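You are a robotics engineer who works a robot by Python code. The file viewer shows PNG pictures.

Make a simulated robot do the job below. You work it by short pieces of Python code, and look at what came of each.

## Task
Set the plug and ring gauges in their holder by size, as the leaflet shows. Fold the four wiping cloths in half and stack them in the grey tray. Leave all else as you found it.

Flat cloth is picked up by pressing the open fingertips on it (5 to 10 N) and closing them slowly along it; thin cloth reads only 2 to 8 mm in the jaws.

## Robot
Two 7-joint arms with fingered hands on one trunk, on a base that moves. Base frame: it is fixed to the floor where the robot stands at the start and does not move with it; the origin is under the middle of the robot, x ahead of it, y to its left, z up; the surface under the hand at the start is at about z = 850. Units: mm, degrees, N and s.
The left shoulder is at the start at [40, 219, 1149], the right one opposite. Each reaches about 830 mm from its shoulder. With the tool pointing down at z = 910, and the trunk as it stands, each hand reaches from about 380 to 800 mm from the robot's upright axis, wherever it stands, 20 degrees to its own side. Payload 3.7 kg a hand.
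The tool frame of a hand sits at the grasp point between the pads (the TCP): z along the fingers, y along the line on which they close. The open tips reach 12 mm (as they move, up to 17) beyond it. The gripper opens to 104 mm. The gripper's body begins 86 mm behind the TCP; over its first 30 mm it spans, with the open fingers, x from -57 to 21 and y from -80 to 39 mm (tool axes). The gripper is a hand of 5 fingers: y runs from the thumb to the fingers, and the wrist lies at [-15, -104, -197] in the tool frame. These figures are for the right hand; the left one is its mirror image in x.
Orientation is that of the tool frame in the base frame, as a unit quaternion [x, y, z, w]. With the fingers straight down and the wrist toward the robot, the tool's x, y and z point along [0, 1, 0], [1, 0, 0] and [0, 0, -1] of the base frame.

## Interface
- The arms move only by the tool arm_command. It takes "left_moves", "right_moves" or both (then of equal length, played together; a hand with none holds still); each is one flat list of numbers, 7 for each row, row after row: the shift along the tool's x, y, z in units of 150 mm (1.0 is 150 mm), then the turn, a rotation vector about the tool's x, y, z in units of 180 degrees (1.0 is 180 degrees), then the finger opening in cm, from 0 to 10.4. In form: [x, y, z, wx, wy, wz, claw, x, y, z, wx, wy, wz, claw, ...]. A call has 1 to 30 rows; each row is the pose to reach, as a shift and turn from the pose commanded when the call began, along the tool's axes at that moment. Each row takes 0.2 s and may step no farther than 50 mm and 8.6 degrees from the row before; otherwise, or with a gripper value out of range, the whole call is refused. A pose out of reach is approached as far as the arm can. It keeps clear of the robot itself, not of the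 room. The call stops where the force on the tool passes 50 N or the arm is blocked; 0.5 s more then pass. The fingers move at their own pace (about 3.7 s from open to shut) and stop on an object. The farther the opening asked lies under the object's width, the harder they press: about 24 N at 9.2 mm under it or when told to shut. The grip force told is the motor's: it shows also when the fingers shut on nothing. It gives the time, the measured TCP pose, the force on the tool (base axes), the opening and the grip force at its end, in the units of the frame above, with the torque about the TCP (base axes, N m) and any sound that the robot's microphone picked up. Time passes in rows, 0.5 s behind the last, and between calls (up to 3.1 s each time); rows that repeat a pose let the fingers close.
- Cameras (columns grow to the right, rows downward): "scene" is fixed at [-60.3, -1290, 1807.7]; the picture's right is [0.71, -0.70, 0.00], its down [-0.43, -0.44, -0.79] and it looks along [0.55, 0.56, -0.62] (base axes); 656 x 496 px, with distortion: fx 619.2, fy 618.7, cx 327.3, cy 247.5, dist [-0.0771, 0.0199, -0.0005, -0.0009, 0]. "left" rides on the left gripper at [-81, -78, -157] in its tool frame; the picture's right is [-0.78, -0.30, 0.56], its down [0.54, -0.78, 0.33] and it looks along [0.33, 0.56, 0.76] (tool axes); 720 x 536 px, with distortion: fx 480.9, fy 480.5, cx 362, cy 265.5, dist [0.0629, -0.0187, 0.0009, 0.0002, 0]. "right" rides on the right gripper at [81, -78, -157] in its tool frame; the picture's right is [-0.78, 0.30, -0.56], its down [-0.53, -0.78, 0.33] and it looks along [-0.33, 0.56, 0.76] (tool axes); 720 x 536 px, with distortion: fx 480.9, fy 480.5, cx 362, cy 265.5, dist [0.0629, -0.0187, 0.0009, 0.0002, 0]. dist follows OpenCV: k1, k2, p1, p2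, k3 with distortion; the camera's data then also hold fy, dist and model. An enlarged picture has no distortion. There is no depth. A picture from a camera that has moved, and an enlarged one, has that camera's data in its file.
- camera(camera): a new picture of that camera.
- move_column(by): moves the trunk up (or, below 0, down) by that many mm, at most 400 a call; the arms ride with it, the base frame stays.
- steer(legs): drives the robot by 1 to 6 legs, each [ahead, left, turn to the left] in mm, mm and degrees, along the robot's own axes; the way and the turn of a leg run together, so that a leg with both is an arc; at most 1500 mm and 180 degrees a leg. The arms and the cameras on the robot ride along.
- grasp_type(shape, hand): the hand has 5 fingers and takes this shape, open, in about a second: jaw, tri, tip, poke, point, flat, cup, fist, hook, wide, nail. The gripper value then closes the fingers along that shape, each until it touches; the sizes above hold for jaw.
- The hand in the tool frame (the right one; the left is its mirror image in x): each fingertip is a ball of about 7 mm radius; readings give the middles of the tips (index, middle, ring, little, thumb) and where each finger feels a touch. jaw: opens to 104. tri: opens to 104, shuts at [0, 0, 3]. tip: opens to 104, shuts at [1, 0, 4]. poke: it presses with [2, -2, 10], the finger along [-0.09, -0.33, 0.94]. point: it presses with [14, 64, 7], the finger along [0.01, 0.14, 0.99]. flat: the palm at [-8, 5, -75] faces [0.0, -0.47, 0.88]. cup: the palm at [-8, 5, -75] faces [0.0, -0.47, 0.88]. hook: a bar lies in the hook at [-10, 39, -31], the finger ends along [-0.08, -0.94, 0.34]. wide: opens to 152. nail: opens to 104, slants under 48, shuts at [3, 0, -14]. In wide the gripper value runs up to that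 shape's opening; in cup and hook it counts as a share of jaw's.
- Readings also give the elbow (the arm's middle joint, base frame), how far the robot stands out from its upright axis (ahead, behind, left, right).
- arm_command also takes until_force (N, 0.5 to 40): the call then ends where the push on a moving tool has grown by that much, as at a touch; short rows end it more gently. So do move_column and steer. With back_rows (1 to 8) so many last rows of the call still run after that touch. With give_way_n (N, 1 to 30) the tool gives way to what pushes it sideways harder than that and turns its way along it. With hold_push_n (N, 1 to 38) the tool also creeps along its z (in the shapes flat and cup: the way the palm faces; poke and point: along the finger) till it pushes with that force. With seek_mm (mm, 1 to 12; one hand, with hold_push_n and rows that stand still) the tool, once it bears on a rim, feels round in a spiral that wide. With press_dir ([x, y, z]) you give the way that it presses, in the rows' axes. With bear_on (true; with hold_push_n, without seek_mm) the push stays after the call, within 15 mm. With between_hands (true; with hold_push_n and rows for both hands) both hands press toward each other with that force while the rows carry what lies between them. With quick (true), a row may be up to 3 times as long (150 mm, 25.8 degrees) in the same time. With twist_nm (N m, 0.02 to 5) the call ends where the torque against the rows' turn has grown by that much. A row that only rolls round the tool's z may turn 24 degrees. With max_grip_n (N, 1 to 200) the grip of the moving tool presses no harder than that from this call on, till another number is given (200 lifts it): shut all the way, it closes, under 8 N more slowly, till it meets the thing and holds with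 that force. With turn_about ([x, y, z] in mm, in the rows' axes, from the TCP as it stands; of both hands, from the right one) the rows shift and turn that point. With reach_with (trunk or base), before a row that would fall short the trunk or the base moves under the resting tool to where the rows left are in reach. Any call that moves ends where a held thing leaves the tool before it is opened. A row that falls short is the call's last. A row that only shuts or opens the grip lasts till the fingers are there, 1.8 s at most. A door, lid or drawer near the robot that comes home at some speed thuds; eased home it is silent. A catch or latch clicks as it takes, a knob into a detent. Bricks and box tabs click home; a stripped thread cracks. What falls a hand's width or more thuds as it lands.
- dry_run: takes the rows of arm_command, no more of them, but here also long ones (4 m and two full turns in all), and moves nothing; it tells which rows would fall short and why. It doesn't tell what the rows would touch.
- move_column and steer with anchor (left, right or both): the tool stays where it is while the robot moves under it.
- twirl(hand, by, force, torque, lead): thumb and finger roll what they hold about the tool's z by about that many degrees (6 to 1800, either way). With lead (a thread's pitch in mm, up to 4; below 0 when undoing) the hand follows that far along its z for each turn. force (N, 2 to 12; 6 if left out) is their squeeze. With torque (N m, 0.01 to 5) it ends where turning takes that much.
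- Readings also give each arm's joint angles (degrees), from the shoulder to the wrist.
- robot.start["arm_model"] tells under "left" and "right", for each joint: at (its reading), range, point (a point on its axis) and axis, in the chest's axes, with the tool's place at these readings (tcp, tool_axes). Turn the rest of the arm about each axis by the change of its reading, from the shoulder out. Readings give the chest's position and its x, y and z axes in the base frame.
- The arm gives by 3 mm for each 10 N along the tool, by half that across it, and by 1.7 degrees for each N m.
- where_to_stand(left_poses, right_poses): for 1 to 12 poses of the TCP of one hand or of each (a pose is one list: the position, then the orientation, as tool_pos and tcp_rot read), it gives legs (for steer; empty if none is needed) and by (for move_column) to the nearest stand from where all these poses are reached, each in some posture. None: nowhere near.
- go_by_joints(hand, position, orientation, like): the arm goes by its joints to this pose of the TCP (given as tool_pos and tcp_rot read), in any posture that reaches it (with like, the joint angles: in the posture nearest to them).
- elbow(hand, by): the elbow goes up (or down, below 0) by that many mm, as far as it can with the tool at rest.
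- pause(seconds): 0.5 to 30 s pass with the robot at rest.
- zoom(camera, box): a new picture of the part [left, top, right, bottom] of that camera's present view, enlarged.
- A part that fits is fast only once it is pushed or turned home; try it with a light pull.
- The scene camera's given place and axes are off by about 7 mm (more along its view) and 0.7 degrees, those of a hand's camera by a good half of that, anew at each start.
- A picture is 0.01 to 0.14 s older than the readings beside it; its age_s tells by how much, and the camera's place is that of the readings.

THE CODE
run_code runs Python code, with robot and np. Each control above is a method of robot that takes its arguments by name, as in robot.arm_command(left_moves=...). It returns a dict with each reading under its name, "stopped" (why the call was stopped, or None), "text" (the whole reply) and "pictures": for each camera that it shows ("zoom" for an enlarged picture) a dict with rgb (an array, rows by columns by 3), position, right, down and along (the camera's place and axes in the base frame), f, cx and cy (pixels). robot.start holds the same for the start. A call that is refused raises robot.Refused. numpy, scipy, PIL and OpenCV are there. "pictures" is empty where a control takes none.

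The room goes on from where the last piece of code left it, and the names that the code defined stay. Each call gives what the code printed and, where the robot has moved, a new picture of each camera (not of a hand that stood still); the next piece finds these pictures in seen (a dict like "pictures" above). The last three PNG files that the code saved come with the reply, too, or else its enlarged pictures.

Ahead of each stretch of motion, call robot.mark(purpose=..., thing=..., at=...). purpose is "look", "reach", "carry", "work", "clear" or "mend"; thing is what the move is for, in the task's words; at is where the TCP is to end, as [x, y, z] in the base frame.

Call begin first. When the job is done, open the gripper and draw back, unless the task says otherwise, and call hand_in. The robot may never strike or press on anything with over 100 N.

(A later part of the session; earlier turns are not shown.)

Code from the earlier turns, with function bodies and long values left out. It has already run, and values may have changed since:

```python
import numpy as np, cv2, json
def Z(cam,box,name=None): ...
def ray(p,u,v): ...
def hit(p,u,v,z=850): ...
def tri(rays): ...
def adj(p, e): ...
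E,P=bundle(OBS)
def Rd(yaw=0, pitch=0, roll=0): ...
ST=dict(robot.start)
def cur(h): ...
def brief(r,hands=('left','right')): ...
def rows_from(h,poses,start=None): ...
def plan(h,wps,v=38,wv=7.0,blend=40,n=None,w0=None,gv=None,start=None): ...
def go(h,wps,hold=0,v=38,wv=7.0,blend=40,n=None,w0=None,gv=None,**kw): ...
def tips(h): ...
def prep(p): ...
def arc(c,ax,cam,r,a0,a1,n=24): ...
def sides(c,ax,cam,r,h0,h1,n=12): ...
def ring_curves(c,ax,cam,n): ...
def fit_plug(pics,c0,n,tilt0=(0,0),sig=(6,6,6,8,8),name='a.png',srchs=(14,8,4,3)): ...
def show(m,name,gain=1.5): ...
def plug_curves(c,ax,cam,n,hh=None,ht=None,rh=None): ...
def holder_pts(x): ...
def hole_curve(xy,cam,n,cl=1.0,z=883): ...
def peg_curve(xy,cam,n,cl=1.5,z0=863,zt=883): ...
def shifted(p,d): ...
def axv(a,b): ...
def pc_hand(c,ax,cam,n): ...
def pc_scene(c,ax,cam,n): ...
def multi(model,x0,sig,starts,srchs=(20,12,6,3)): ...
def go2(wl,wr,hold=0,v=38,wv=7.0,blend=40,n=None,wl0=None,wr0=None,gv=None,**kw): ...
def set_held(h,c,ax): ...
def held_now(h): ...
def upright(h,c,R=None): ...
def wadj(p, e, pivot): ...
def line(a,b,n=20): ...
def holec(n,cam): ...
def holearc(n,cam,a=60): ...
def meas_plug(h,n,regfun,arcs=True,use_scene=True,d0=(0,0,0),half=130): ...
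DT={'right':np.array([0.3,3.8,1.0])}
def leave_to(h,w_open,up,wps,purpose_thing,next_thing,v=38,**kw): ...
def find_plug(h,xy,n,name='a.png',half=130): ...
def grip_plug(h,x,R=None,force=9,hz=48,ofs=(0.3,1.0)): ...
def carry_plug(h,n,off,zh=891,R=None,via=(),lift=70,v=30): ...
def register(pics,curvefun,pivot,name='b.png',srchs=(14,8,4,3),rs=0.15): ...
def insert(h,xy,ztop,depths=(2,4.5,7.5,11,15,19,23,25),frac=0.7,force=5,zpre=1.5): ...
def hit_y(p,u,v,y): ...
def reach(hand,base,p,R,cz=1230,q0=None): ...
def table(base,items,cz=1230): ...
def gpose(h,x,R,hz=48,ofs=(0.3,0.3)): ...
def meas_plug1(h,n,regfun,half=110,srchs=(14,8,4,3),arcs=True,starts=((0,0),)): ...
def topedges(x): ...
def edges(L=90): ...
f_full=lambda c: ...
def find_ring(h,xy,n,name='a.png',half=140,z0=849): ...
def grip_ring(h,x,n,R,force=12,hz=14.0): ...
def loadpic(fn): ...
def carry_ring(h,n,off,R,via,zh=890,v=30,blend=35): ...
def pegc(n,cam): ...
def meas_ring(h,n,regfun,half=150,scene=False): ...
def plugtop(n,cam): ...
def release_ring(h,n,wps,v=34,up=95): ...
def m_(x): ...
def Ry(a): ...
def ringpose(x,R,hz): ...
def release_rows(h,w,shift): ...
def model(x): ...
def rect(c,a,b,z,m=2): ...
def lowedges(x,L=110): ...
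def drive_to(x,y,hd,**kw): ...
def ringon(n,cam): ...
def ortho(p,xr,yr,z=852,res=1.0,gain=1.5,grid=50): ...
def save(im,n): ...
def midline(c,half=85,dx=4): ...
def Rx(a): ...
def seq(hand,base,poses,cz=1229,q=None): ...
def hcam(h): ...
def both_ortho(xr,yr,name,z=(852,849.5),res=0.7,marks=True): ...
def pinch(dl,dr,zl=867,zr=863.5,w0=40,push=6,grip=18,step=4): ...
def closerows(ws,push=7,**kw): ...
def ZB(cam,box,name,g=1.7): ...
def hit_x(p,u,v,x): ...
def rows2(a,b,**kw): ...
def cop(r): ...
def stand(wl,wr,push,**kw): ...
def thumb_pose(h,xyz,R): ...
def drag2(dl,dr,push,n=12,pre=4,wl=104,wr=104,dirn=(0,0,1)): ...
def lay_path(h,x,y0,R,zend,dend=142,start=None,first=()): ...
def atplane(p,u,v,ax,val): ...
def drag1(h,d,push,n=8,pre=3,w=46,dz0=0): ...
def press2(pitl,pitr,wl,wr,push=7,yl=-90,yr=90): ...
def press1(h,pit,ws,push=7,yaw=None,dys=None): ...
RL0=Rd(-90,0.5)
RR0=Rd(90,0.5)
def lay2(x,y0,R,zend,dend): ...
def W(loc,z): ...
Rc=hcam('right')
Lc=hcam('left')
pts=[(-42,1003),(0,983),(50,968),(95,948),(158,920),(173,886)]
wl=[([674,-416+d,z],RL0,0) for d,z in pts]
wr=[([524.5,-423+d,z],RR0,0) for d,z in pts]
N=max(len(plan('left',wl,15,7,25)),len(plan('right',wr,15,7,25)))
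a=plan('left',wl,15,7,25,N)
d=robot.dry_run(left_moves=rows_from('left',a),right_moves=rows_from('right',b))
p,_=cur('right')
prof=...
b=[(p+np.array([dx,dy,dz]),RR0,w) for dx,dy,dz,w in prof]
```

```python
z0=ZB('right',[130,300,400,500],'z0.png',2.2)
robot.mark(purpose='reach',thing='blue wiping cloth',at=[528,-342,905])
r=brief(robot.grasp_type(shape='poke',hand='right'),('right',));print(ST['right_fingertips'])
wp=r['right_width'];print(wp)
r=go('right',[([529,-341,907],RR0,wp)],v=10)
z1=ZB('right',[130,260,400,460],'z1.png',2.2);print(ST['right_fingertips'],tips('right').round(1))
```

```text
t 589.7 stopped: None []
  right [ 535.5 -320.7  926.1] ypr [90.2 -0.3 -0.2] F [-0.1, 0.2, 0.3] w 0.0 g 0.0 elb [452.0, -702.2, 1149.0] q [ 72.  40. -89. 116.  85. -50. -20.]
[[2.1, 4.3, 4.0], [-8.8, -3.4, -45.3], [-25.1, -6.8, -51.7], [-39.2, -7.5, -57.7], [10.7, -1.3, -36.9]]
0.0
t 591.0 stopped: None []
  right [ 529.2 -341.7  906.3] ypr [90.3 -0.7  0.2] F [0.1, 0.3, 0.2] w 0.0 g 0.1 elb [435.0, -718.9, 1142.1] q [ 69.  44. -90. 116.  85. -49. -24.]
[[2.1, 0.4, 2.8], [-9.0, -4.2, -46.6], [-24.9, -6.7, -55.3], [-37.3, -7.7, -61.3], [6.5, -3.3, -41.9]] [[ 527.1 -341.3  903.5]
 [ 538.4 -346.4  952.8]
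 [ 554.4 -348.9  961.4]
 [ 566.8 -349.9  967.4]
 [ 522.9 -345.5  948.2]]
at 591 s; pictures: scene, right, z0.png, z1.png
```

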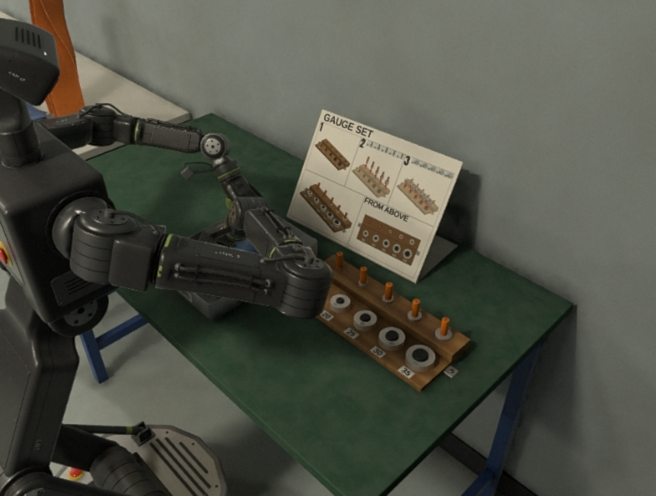

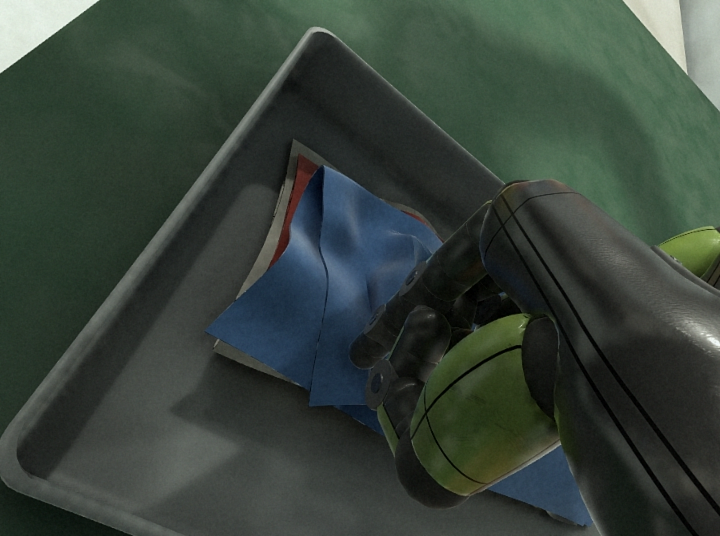

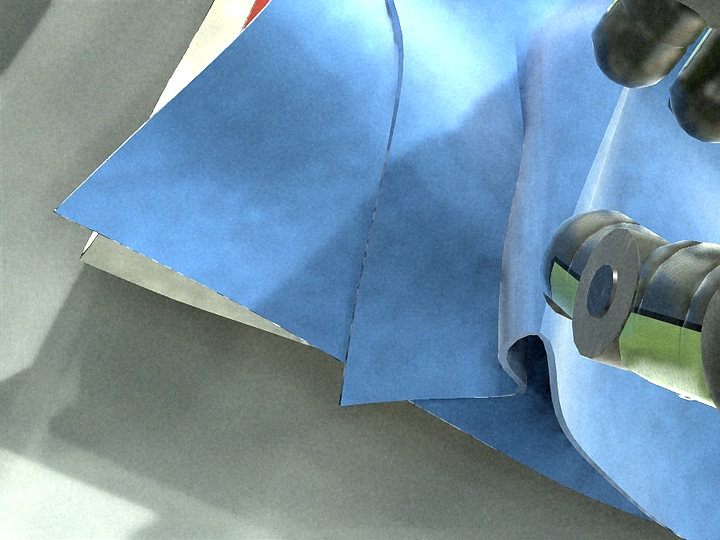

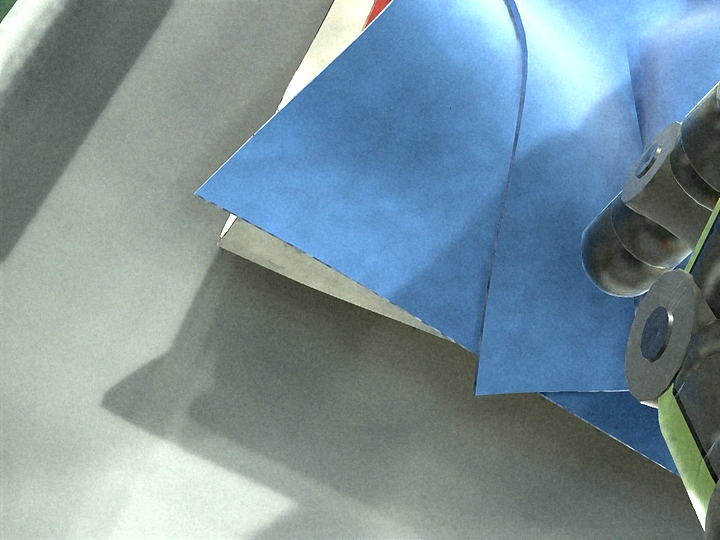

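```python
for n,p0,p1 in [('bottom corner',(55,211),(195,194)),('top corner',(341,405),(476,395)),('white NR',(81,259),(219,244)),('hem cross',(409,401),(538,393))]:
    print(n,tri([ray(z0,*p0),ray(z1,*p1)]))
print(z0['position'],z1['position'])
for z in (878,884,890): print(z,'pleat foot',hit(z0,522,392,z).round(0),hit(z0,505,250,z+8).round(0),'edge',hit(z1,495,270,z).round(0),hit(z1,520,120,z).round(0))
```

```text
bottom corner (array([ 471.2, -348. ,  866.2]), [0.0, 0.0])
top corner (array([ 525.7, -355.3,  869.2]), [0.0, 0.0])
white NR (array([ 478.8, -351.7,  862.6]), [0.0, 0.0])
hem cross (array([ 536.8, -349.6,  868.2]), [0.2, 0.2])
[ 448.1 -398.7 1081.9] [ 443.1 -420.6 1062.4]
878 pleat foot [ 552. -342.  878.] [ 536. -325.  886.] edge [ 517. -339.  878.] [ 511. -313.  878.]
884 pleat foot [ 549. -344.  884.] [ 533. -328.  892.] edge [ 515. -341.  884.] [ 509. -316.  884.]
890 pleat foot [ 546. -346.  890.] [ 530. -330.  898.] edge [ 512. -344.  890.] [ 507. -320.  890.]
at 591 s; pictures: none, as the robot has not moved
```

```python
robot.mark(purpose='work',thing='blue wiping cloth',at=[485,-343,875])
b=[(np.array(p,float),RR0,0) for p in [(531,-341,900),(533,-341,890),(533.5,-341,882),(533.5,-341,877),(533.5,-341,875)]]
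r=brief(robot.arm_command(right_moves=rows_from('right',b)),('right',))
z1=ZB('right',[130,230,430,455],'z0.png',2.2)
if r['right_ft_force'][2]<4:
    p,_=cur('right')
    b=[(np.array([533.5-d,-341-d/24,875.]),RR0,0) for d in (2,6,12,18,24,30,36,42,46,48)]
    r=brief(robot.arm_command(right_moves=rows_from('right',b)),('right',))
    z1=ZB('right',[180,150,600,465],'z1.png',2.2)
    both_ortho((420,790),(-450,-150),'o.png',z=(872,868))
```

```text
t 592.3 stopped: None []
  right [ 533.1 -340.9  875. ] ypr [89.8 -0.3 -0.1] F [0.2, 0.2, 0.6] w 0.0 g 0.2 elb [433.9, -713.1, 1127.0] q [ 66.  43. -91. 113.  82. -46. -26.]
t 594.8 stopped: None []
  right [ 486.3 -342.7  875.4] ypr [89.7 -0.3 -0.2] F [0.3, 0.0, 0.2] w 0.0 g 0.0 elb [419.0, -726.0, 1122.0] q [ 63.  46. -92. 123.  72. -46. -17.]
left tcp in its camera world [ 671.3 -243.2  884.8]
right tcp in its camera world [ 486.  -338.9  874.4]
at 595 s; pictures: scene, right, z0.png, z1.png, o.png
```

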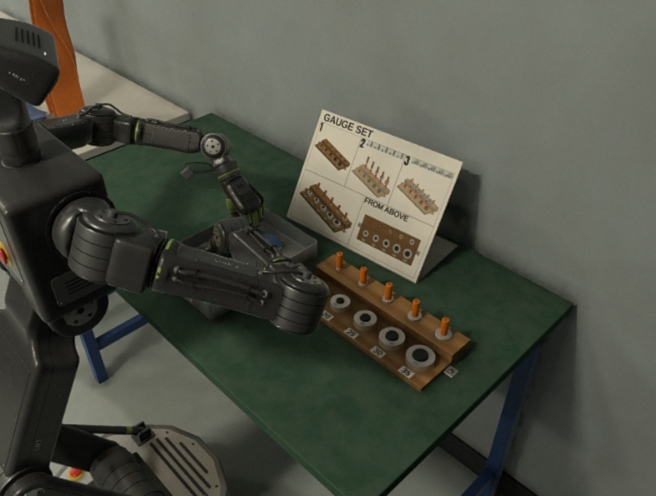

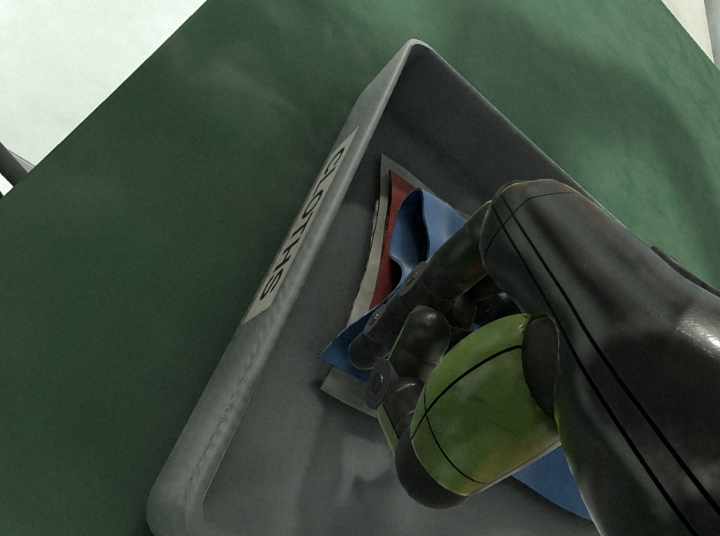

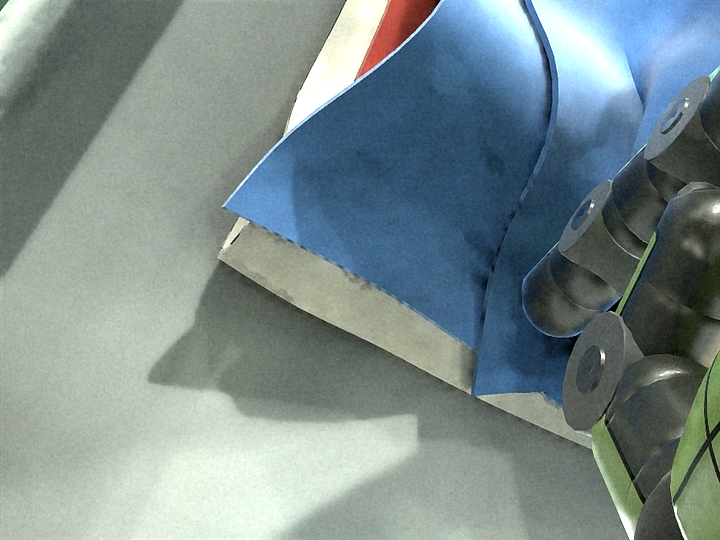

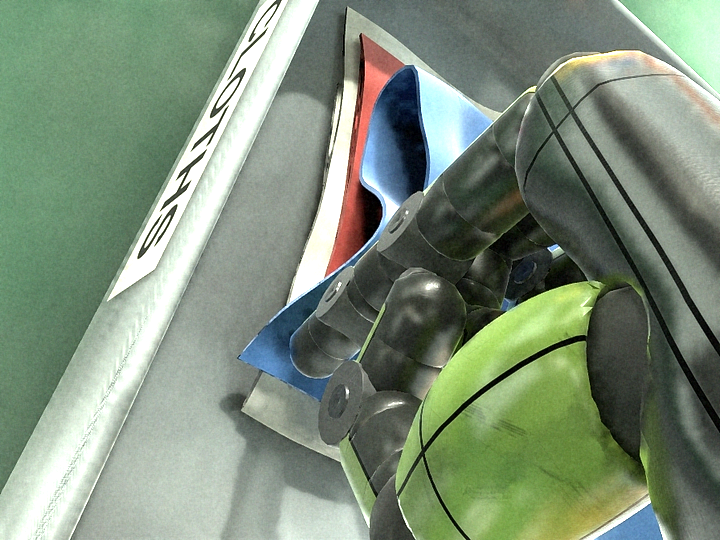

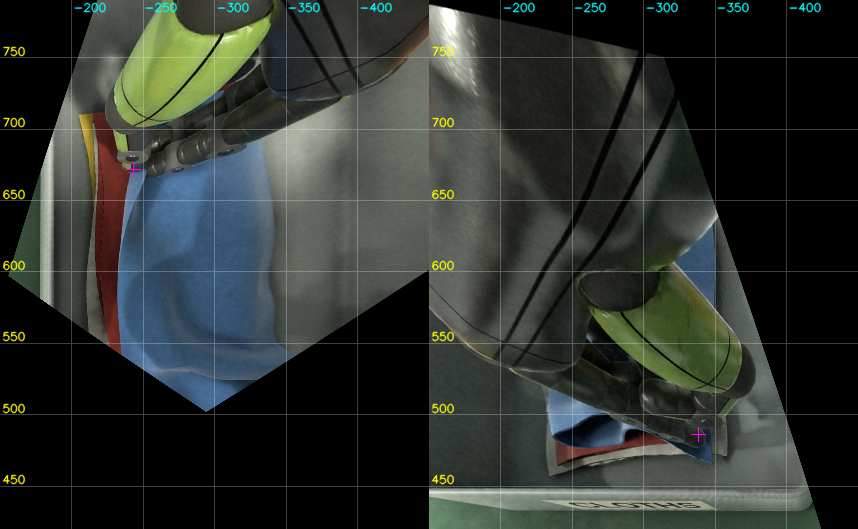

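```python
robot.mark(purpose='mend',thing='blue wiping cloth',at=[540,-335,925])
r=go('right',[([487,-342,900],RR0,0),([540,-335,925],RR0,0)],v=16,blend=15)
z1=ZB('right',[130,180,460,480],'z1.png',2.2)
both_ortho((420,790),(-450,-150),'o.png',z=(872,870))
```

```text
t 596.7 stopped: None []
  right [ 539.9 -335.3  924.5] ypr [90.3 -0.7  0.3] F [0.1, 0.3, 0.0] w 0.0 g 0.0 elb [443.0, -712.0, 1149.1] q [ 71.  43. -88. 115.  88. -51. -24.]
left tcp in its camera world [ 671.4 -243.2  884.8]
right tcp in its camera world [ 539.6 -331.5  923.5]
at 597 s; pictures: scene, right, z1.png, o.png
```

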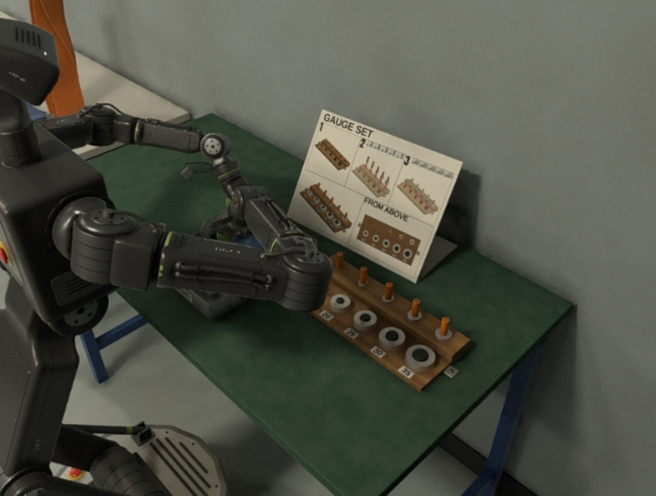

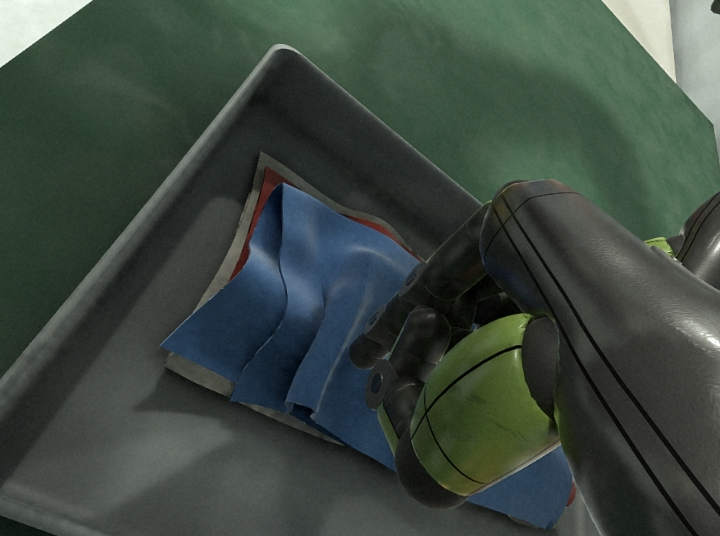

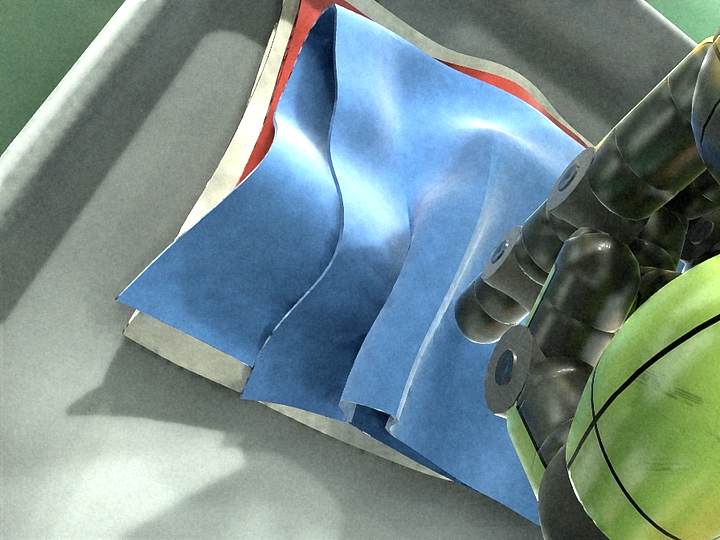

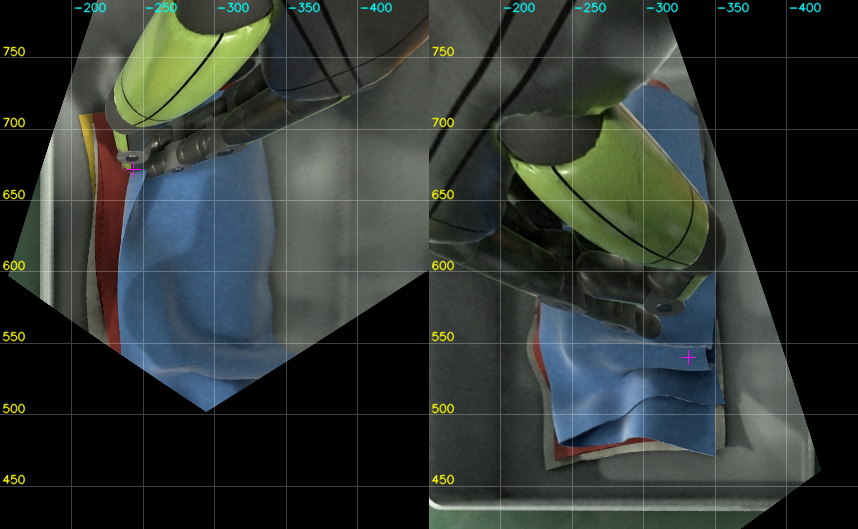

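```python
robot.mark(purpose='work',thing='blue wiping cloth',at=[484,-341,872])
r=go('right',[([520,-340,895],RR0,0),([521.5,-340,876],RR0,0)],v=13,blend=10)
p,R=cur('right')
u=[0,0,0,2,5,8,11,14,17,18]
r=brief(robot.arm_command(right_moves=rows_from('right',[(p+[-d,0,-0.5],RR0,0) for d in u]),hold_push_n=3,press_dir=[0,0,1]),('right',))
z1=ZB('right',[180,230,480,455],'z1.png',2.2)
both_ortho((420,790),(-450,-150),'o.png',z=(872,866))
```

```text
t 598.6 stopped: None []
  right [ 521.8 -340.3  875.8] ypr [89.8 -0.6 -0.3] F [0.1, 0.5, 0.9] w 0.0 g 0.0 elb [430.3, -717.1, 1125.0] q [ 65.  44. -91. 116.  80. -46. -24.]
t 601.1 stopped: None []
  right [ 503.8 -339.8  869.6] ypr [90.1 -0.5  0.1] F [1.2, 0.8, 1.8] w 0.0 g 0.0 elb [424.9, -720.1, 1119.9] q [ 64.  45. -92. 118.  76. -46. -21.]
left tcp in its camera world [ 671.2 -243.1  884.8]
right tcp in its camera world [ 503.5 -336.   868.6]
at 601 s; pictures: scene, right, z1.png, o.png
```

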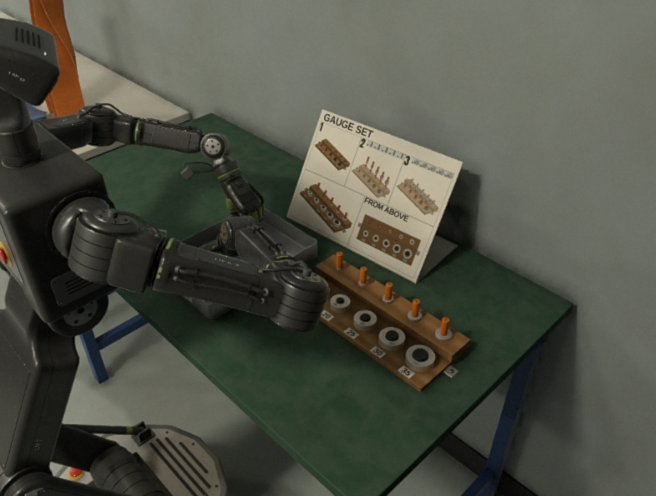

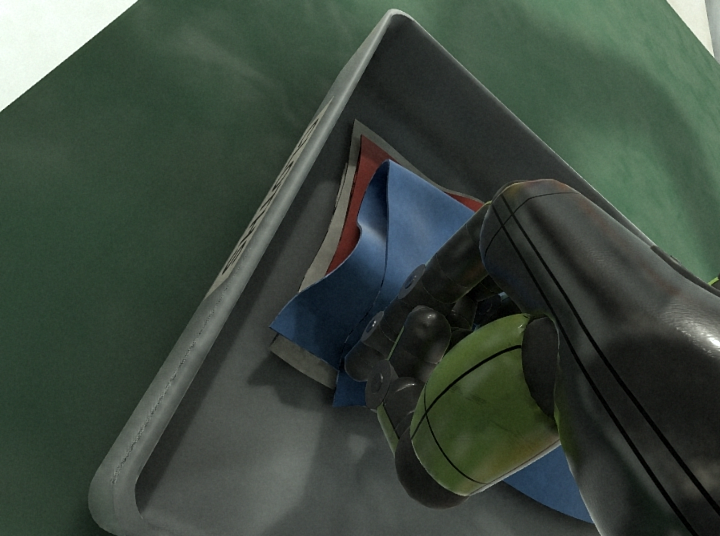

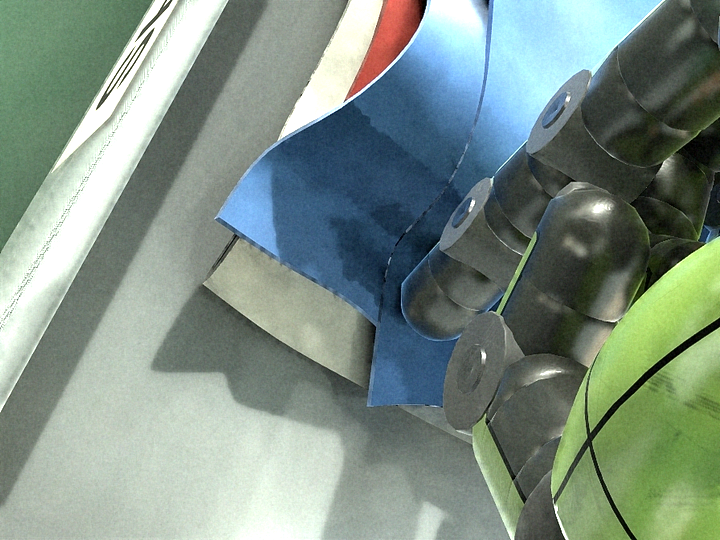

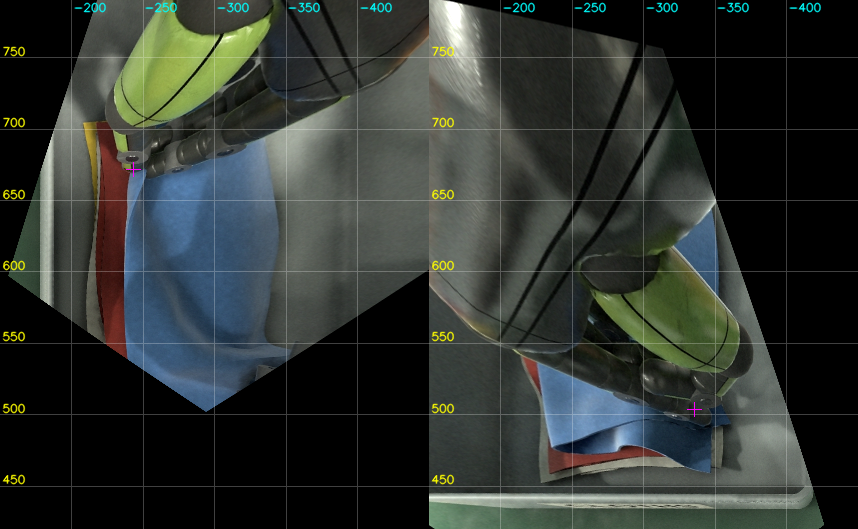

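```python
robot.mark(purpose='mend',thing='blue wiping cloth',at=[680,-316,872])
p,_=cur('left')
prof=[(0,0,0,12),(0,2,0,22),(0,6,0,30),(0,9,1,32),(0,10,4,32),(0,10,12,32),(1,7,25,32),(2,-5,33,28),(4,-25,36,22),(5,-48,33,17),(6,-66,26,14),(6,-73,18,14),(6,-73,15,14)]
a=[(p+np.array([dx,dy,dz]),RL0,w) for dx,dy,dz,w in prof]
r=brief(robot.arm_command(left_moves=rows_from('left',a)))
both_ortho((420,790),(-450,-150),'o.png',z=(870,866))
```

```text
t 604.4 stopped: None []
  left [ 680.4 -316.4  900.9] ypr [-89.9  -0.5  -0.1] F [-0.1, -0.3, 0.1] w 12.9 g 0.1 elb [512.8, 19.1, 1142.9] q [ 73.  21. -88.  75. 101. -53. -44.]
  right [ 503.7 -339.5  869.7] ypr [90.1 -0.5 -0. ] F [-0.1, -0.6, 2.9] w 0.0 g 0.1 elb [425.1, -718.9, 1120.9] q [ 63.  44. -92. 118.  76. -45. -21.]
left tcp in its camera world [ 677.7 -316.4  899.7]
right tcp in its camera world [ 503.4 -335.7  868.7]
at 604 s; pictures: scene, left, o.png
```

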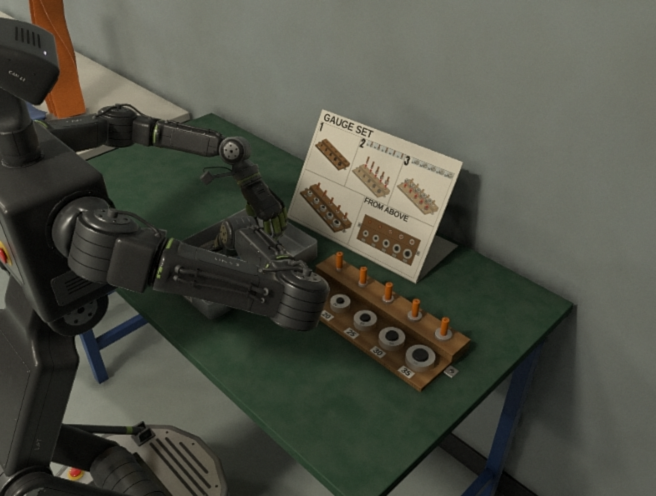

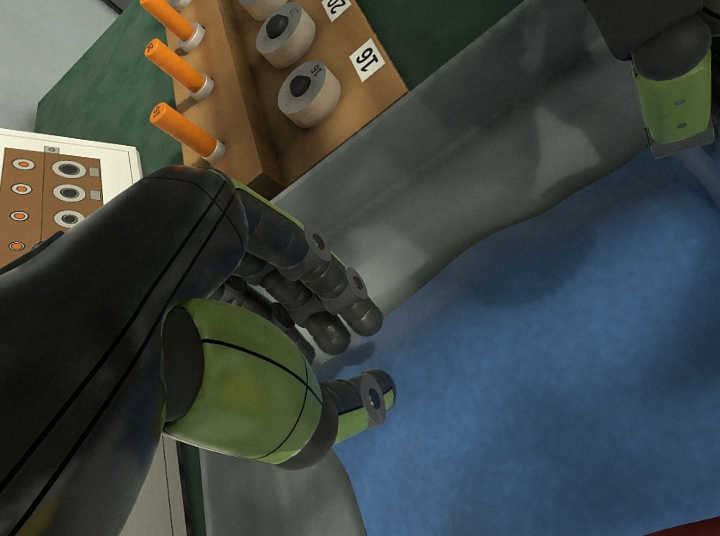

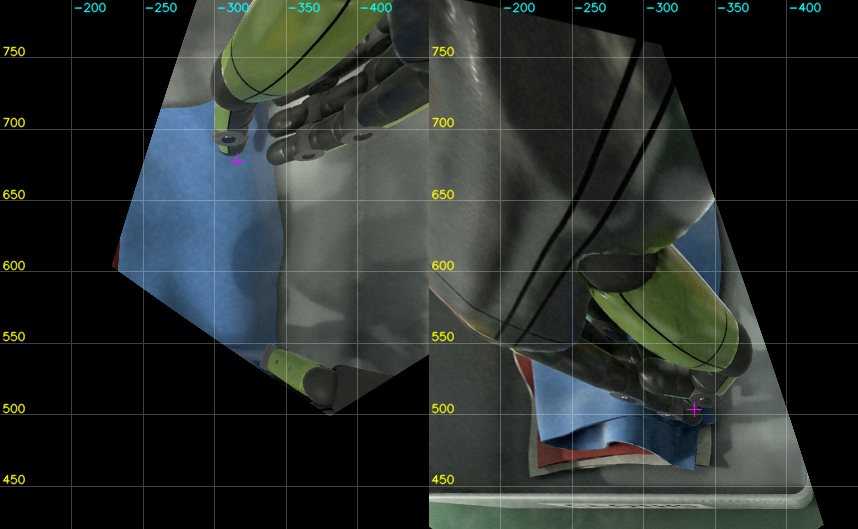

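```python
robot.mark(purpose='work',thing='blue wiping cloth',at=[680,-313,870])
r=go('left',[([680,-312,879],RL0,14)],v=8)
p,R=cur('left')
r=brief(robot.arm_command(left_moves=rows_from('left',[(p+[0,0,-0.5],Rd(-90,0),14)]*7),hold_push_n=6,bear_on=True))
robot.mark(purpose='work',thing='blue wiping cloth',at=[484,-338,870])
p,R=cur('right');print(tips('right')[0])
u=[1,3,6,9,12,15,18,20,20]
r=brief(robot.arm_command(right_moves=rows_from('right',[(p+[-d,d*0.1,0],RR0,0) for d in u]),hold_push_n=2.5,press_dir=[0,0,1]));print(tips('right')[0])
z1=ZB('right',[180,230,480,455],'z1.png',2.2)
both_ortho((420,790),(-450,-150),'o.png',z=(870,864))
```

```text
t 606.7 stopped: None []
  left [ 679.9 -311.2  879.5] ypr [-89.9  -0.5  -0. ] F [-0.4, -0.5, 1.4] w 14.3 g 0.0 elb [509.0, 19.2, 1130.0] q [ 71.  21. -88.  73. 101. -52. -47.]
t 608.6 stopped: None []
  left [ 679.8 -312.   873.7] ypr [-90.2  -0.2   0.2] F [-1.2, -1.2, 5.3] w 12.3 g 2.9 elb [508.9, 16.8, 1127.9] q [ 70.  20. -88.  73. 100. -52. -47.]
  right [ 503.1 -339.8  869. ] ypr [90.1 -0.5 -0. ] F [0.0, 0.1, 1.0] w 0.0 g 0.1 elb [424.9, -719.1, 1120.0] q [ 63.  44. -92. 118.  76. -45. -21.]
[ 501.7 -340.7  865.9]
t 610.9 stopped: None []
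  left [ 680.  -312.2  873.9] ypr [-90.2  -0.2   0.2] F [-0.9, -1.8, 6.2] w 9.0 g 0.4 elb [509.0, 17.2, 1126.8] q [ 70.  20. -88.  73. 100. -52. -47.]
  right [ 483.2 -338.   867.9] ypr [90.1 -0.5 -0. ] F [0.4, 0.3, 0.5] w 0.0 g 0.0 elb [419.0, -721.9, 1115.9] q [ 62.  45. -92. 122.  71. -46. -17.]
[ 480.5 -341.   866.6]
left tcp in its camera world [ 677.3 -312.2  872.7]
right tcp in its camera world [ 482.9 -334.2  866.9]
at 611 s; pictures: scene, right, left, z1.png, o.png
```

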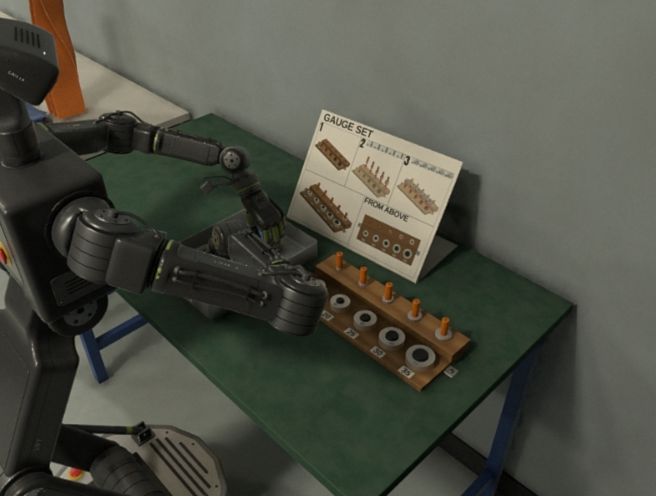

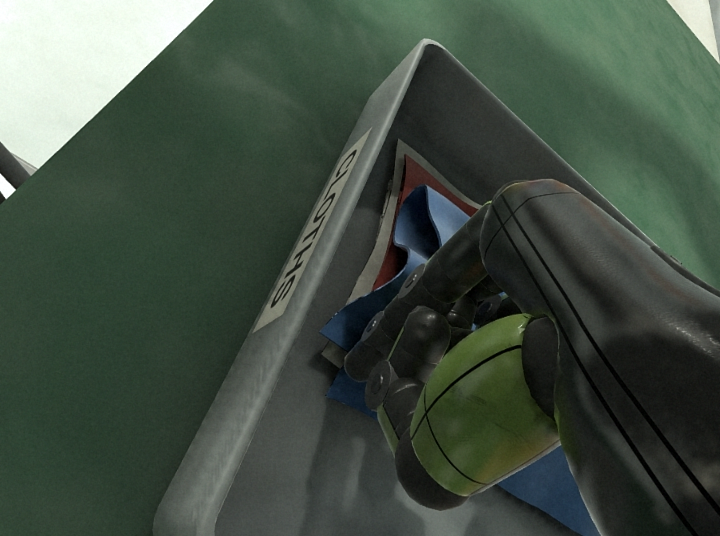

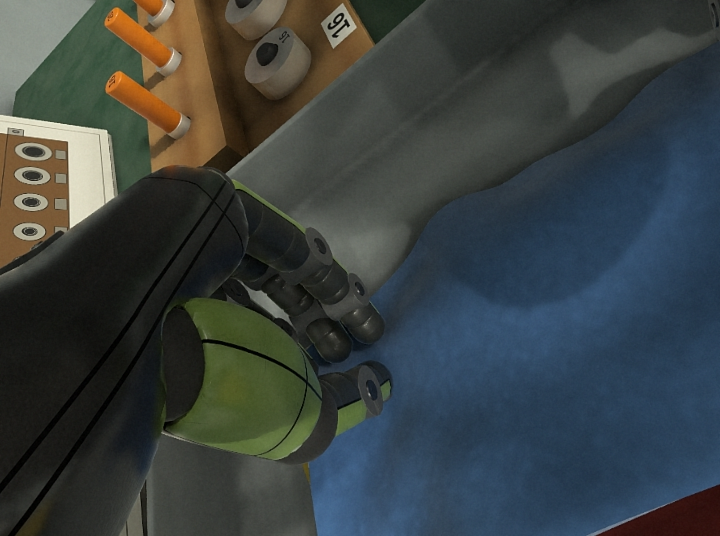

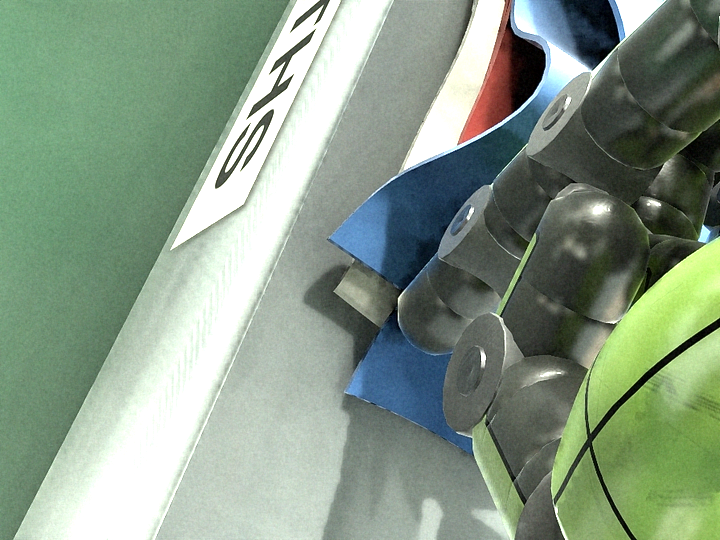

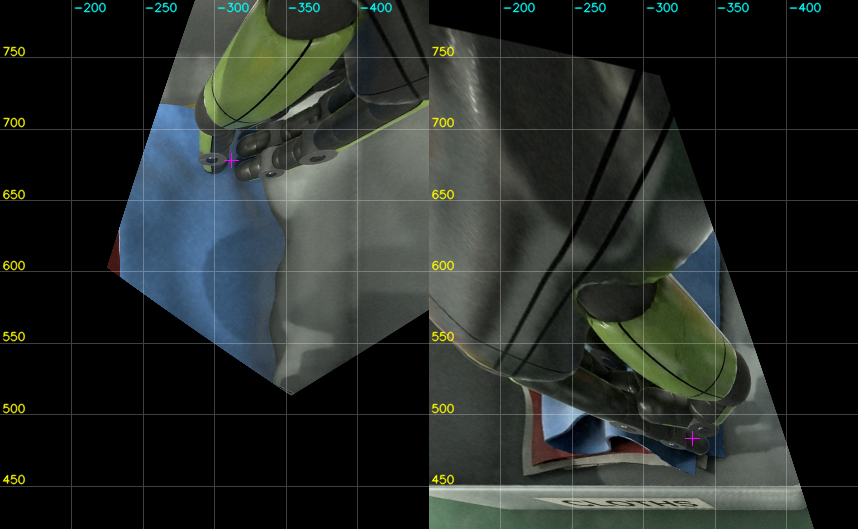

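```python
p,R=cur('right')
u=[2,4,6,7,7]
r=brief(robot.arm_command(right_moves=rows_from('right',[(p+[-d,d*0.2,0],RR0,0) for d in u]),hold_push_n=2,press_dir=[0,0,1]),('right',));print(tips('right')[0])
robot.mark(purpose='clear',thing='blue wiping cloth',at=[545,-335,945])
pl,RL=cur('left');pr,RR=cur('right')
wl=[(pl+[0,0,30],RL0,14),([690,-300,950],RL0,20)]
wr=[(pr+[2,0,35],RR0,0),([540,-335,950],RR0,0)]
r=go2(wl,wr,v=14,blend=12)
z1=ZB('right',[130,130,600,500],'z1.png',2.0)
both_ortho((420,790),(-450,-150),'o.png',z=(870,868))
```

```text
t 612.4 stopped: None []
  right [ 477.3 -337.2  867.2] ypr [90.1 -0.5 -0. ] F [0.8, -0.6, 3.0] w 0.0 g 0.1 elb [418.1, -722.0, 1115.0] q [ 61.  45. -92. 123.  70. -46. -15.]
[ 475.1 -337.1  864.2]
t 615.2 stopped: None []
  left [ 690.3 -299.1  946.5] ypr [-90.2  -0.5  -0.2] F [0.0, 0.1, 0.1] w 19.9 g 0.2 elb [513.9, 31.1, 1160.0] q [ 76.  23. -84.  76. 103. -59. -44.]
  right [ 539.1 -334.   949.1] ypr [90.1 -0.5  0.1] F [0.2, 0.1, 0.2] w 0.0 g 0.0 elb [444.0, -712.9, 1154.1] q [ 72.  43. -84. 117.  88. -54. -22.]
left tcp in its camera world [ 687.6 -299.1  945.3]
right tcp in its camera world [ 538.8 -330.2  948.1]
at 615 s; pictures: scene, right, left, z1.png, o.png
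```

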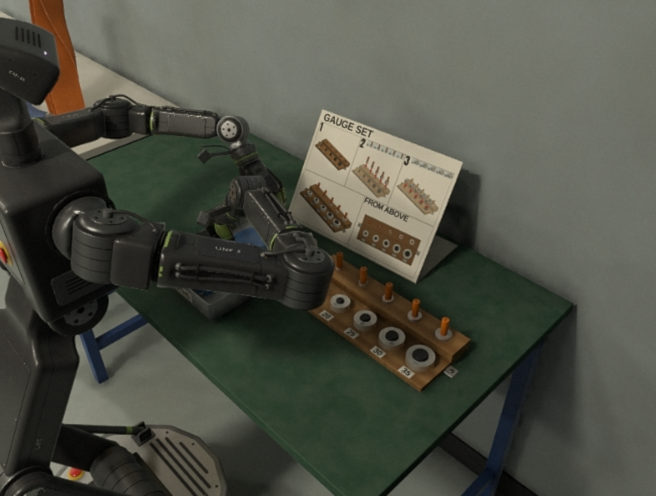

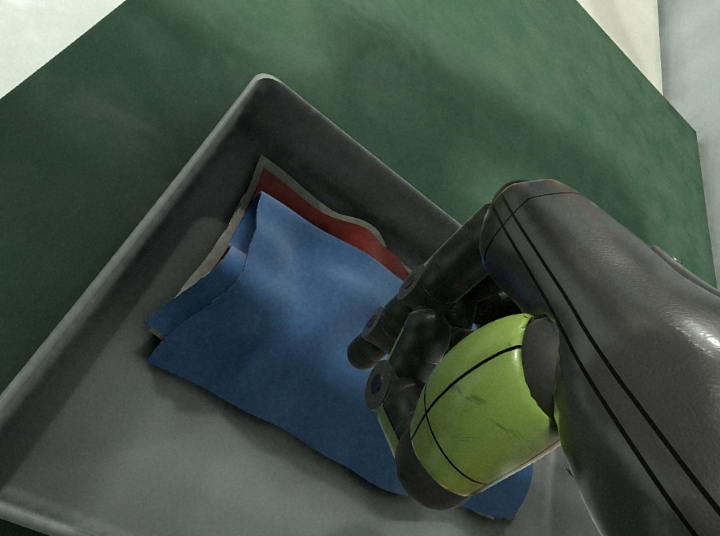

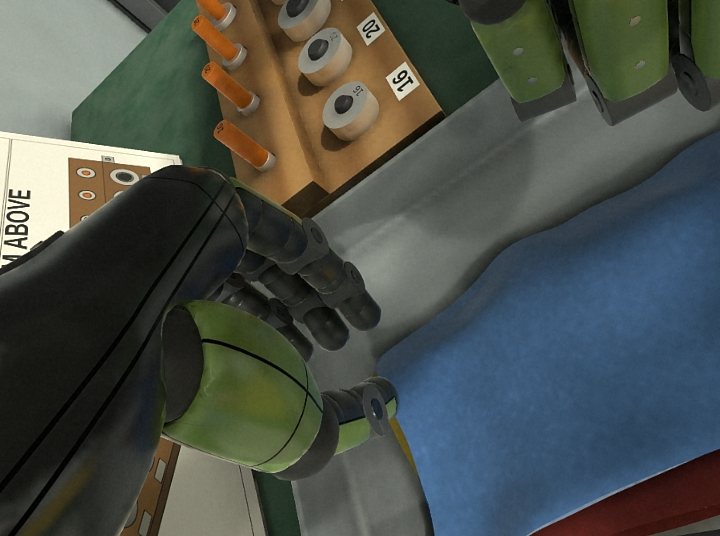

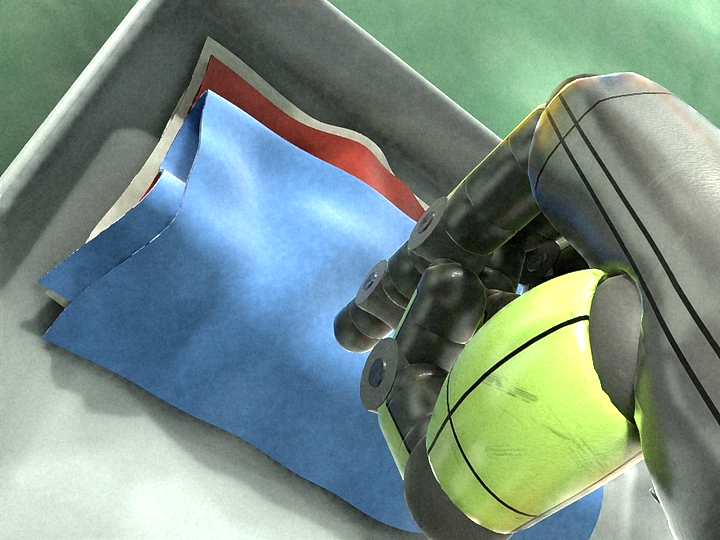

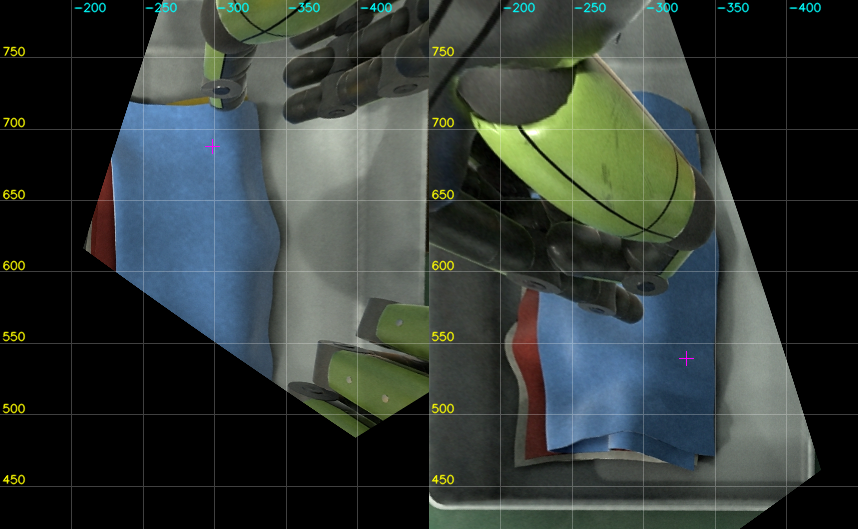

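```python
ZB('right',[440,440,568,536],'z0.png',2.2)
ZB('left',[330,300,645,536],'z1.png',1.8)
_=ZB('right',[125,150,405,380],'z2.png',2.0)
```

```text
at 615 s; pictures: z0.png, z1.png, z2.png
```

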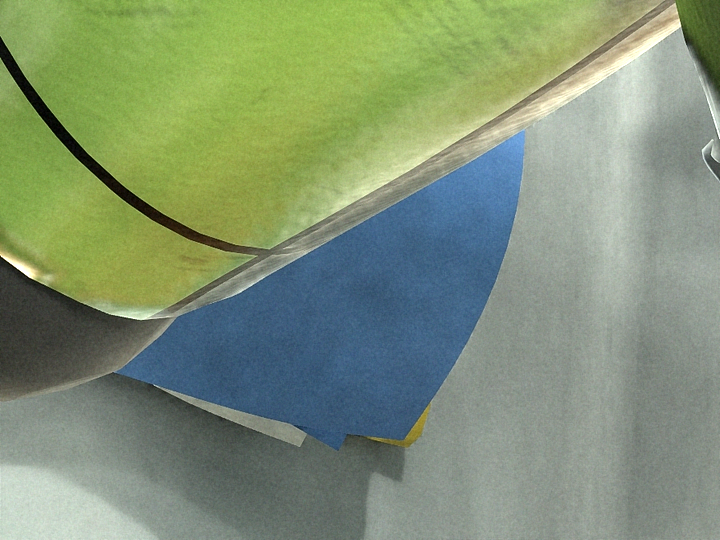

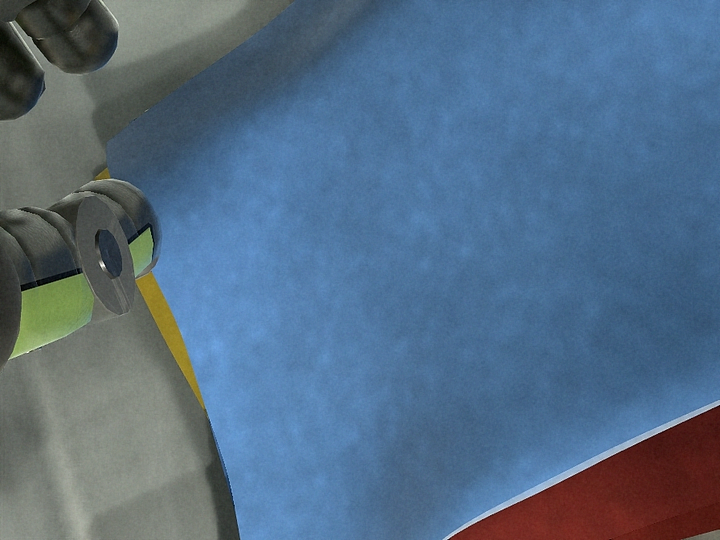

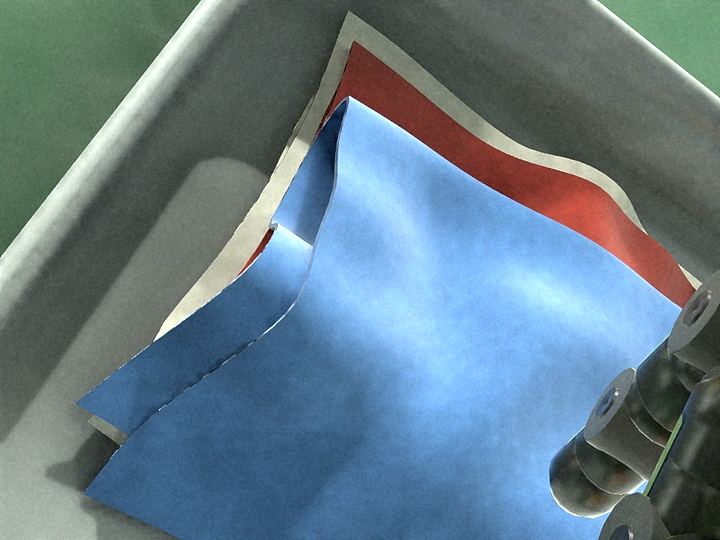

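```python
robot.mark(purpose='clear',thing='wiping cloths',at=[480,-90,1020])
r=brief(robot.grasp_type(shape='jaw',hand='right'),('right',))
r=go2([([685,-260,1020],RL0,90)],[([535,-345,1020],RR0,100)],v=20,wl0=20,wr0=r['right_width'])
r=drive_to(-20,-130,0)
zt=Z('scene',[140,190,330,330]);save(np.clip(zt['rgb']*1.7,0,255).astype(np.uint8),'z0.png');zt=adj(zt,E['s'])
z=Z('scene',[275,235,485,395]);save(np.clip(z['rgb']*1.5,0,255).astype(np.uint8),'z1.png')
z=Z('scene',[275,100,475,290]);save(np.clip(z['rgb']*1.2,0,255).astype(np.uint8),'z2.png')
```

```text
t 616.1 stopped: None []
  right [ 539.1 -334.   949.1] ypr [90.1 -0.5  0.1] F [0.3, 0.1, 0.4] w 96.9 g 0.2 elb [444.0, -712.9, 1154.1] q [ 72.  43. -84. 117.  88. -54. -22.]
t 618.0 stopped: None []
  left [ 684.5 -260.  1020.8] ypr [-90.1  -0.3   0.2] F [-0.2, -0.1, 0.0] w 90.2 g 0.1 elb [505.0, 67.9, 1197.1] q [ 83.  30. -81.  83. 107. -65. -41.]
  right [ 534.8 -344.8 1020. ] ypr [89.7 -0.6  0. ] F [-0.2, 0.1, 0.3] w 96.9 g 0.2 elb [443.0, -725.0, 1189.8] q [ 80.  46. -80. 121.  97. -60. -19.]
t 620.4 stopped: None []
  left [ 486.6  -92.2 1020.3] ypr [-88.9  -0.3   0.2] F [-0.1, -0.4, -0.1] w 90.4 g 0.0 elb [301.0, 231.0, 1197.0] q [ 83.  30. -81.  83. 107. -65. -41.]
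  right [ 338.2 -180.9 1020.1] ypr [90.8 -0.6 -0. ] F [0.3, 0.3, 0.0] w 96.9 g 0.1 elb [254.0, -563.2, 1190.0] q [ 80.  46. -80. 121.  97. -60. -19.]
base [-19.2, -130.4, 0.5] [-17.5, -131.7, 1227.5]
at 620 s; pictures: scene, right, left, z0.png, z1.png, z2.png
```

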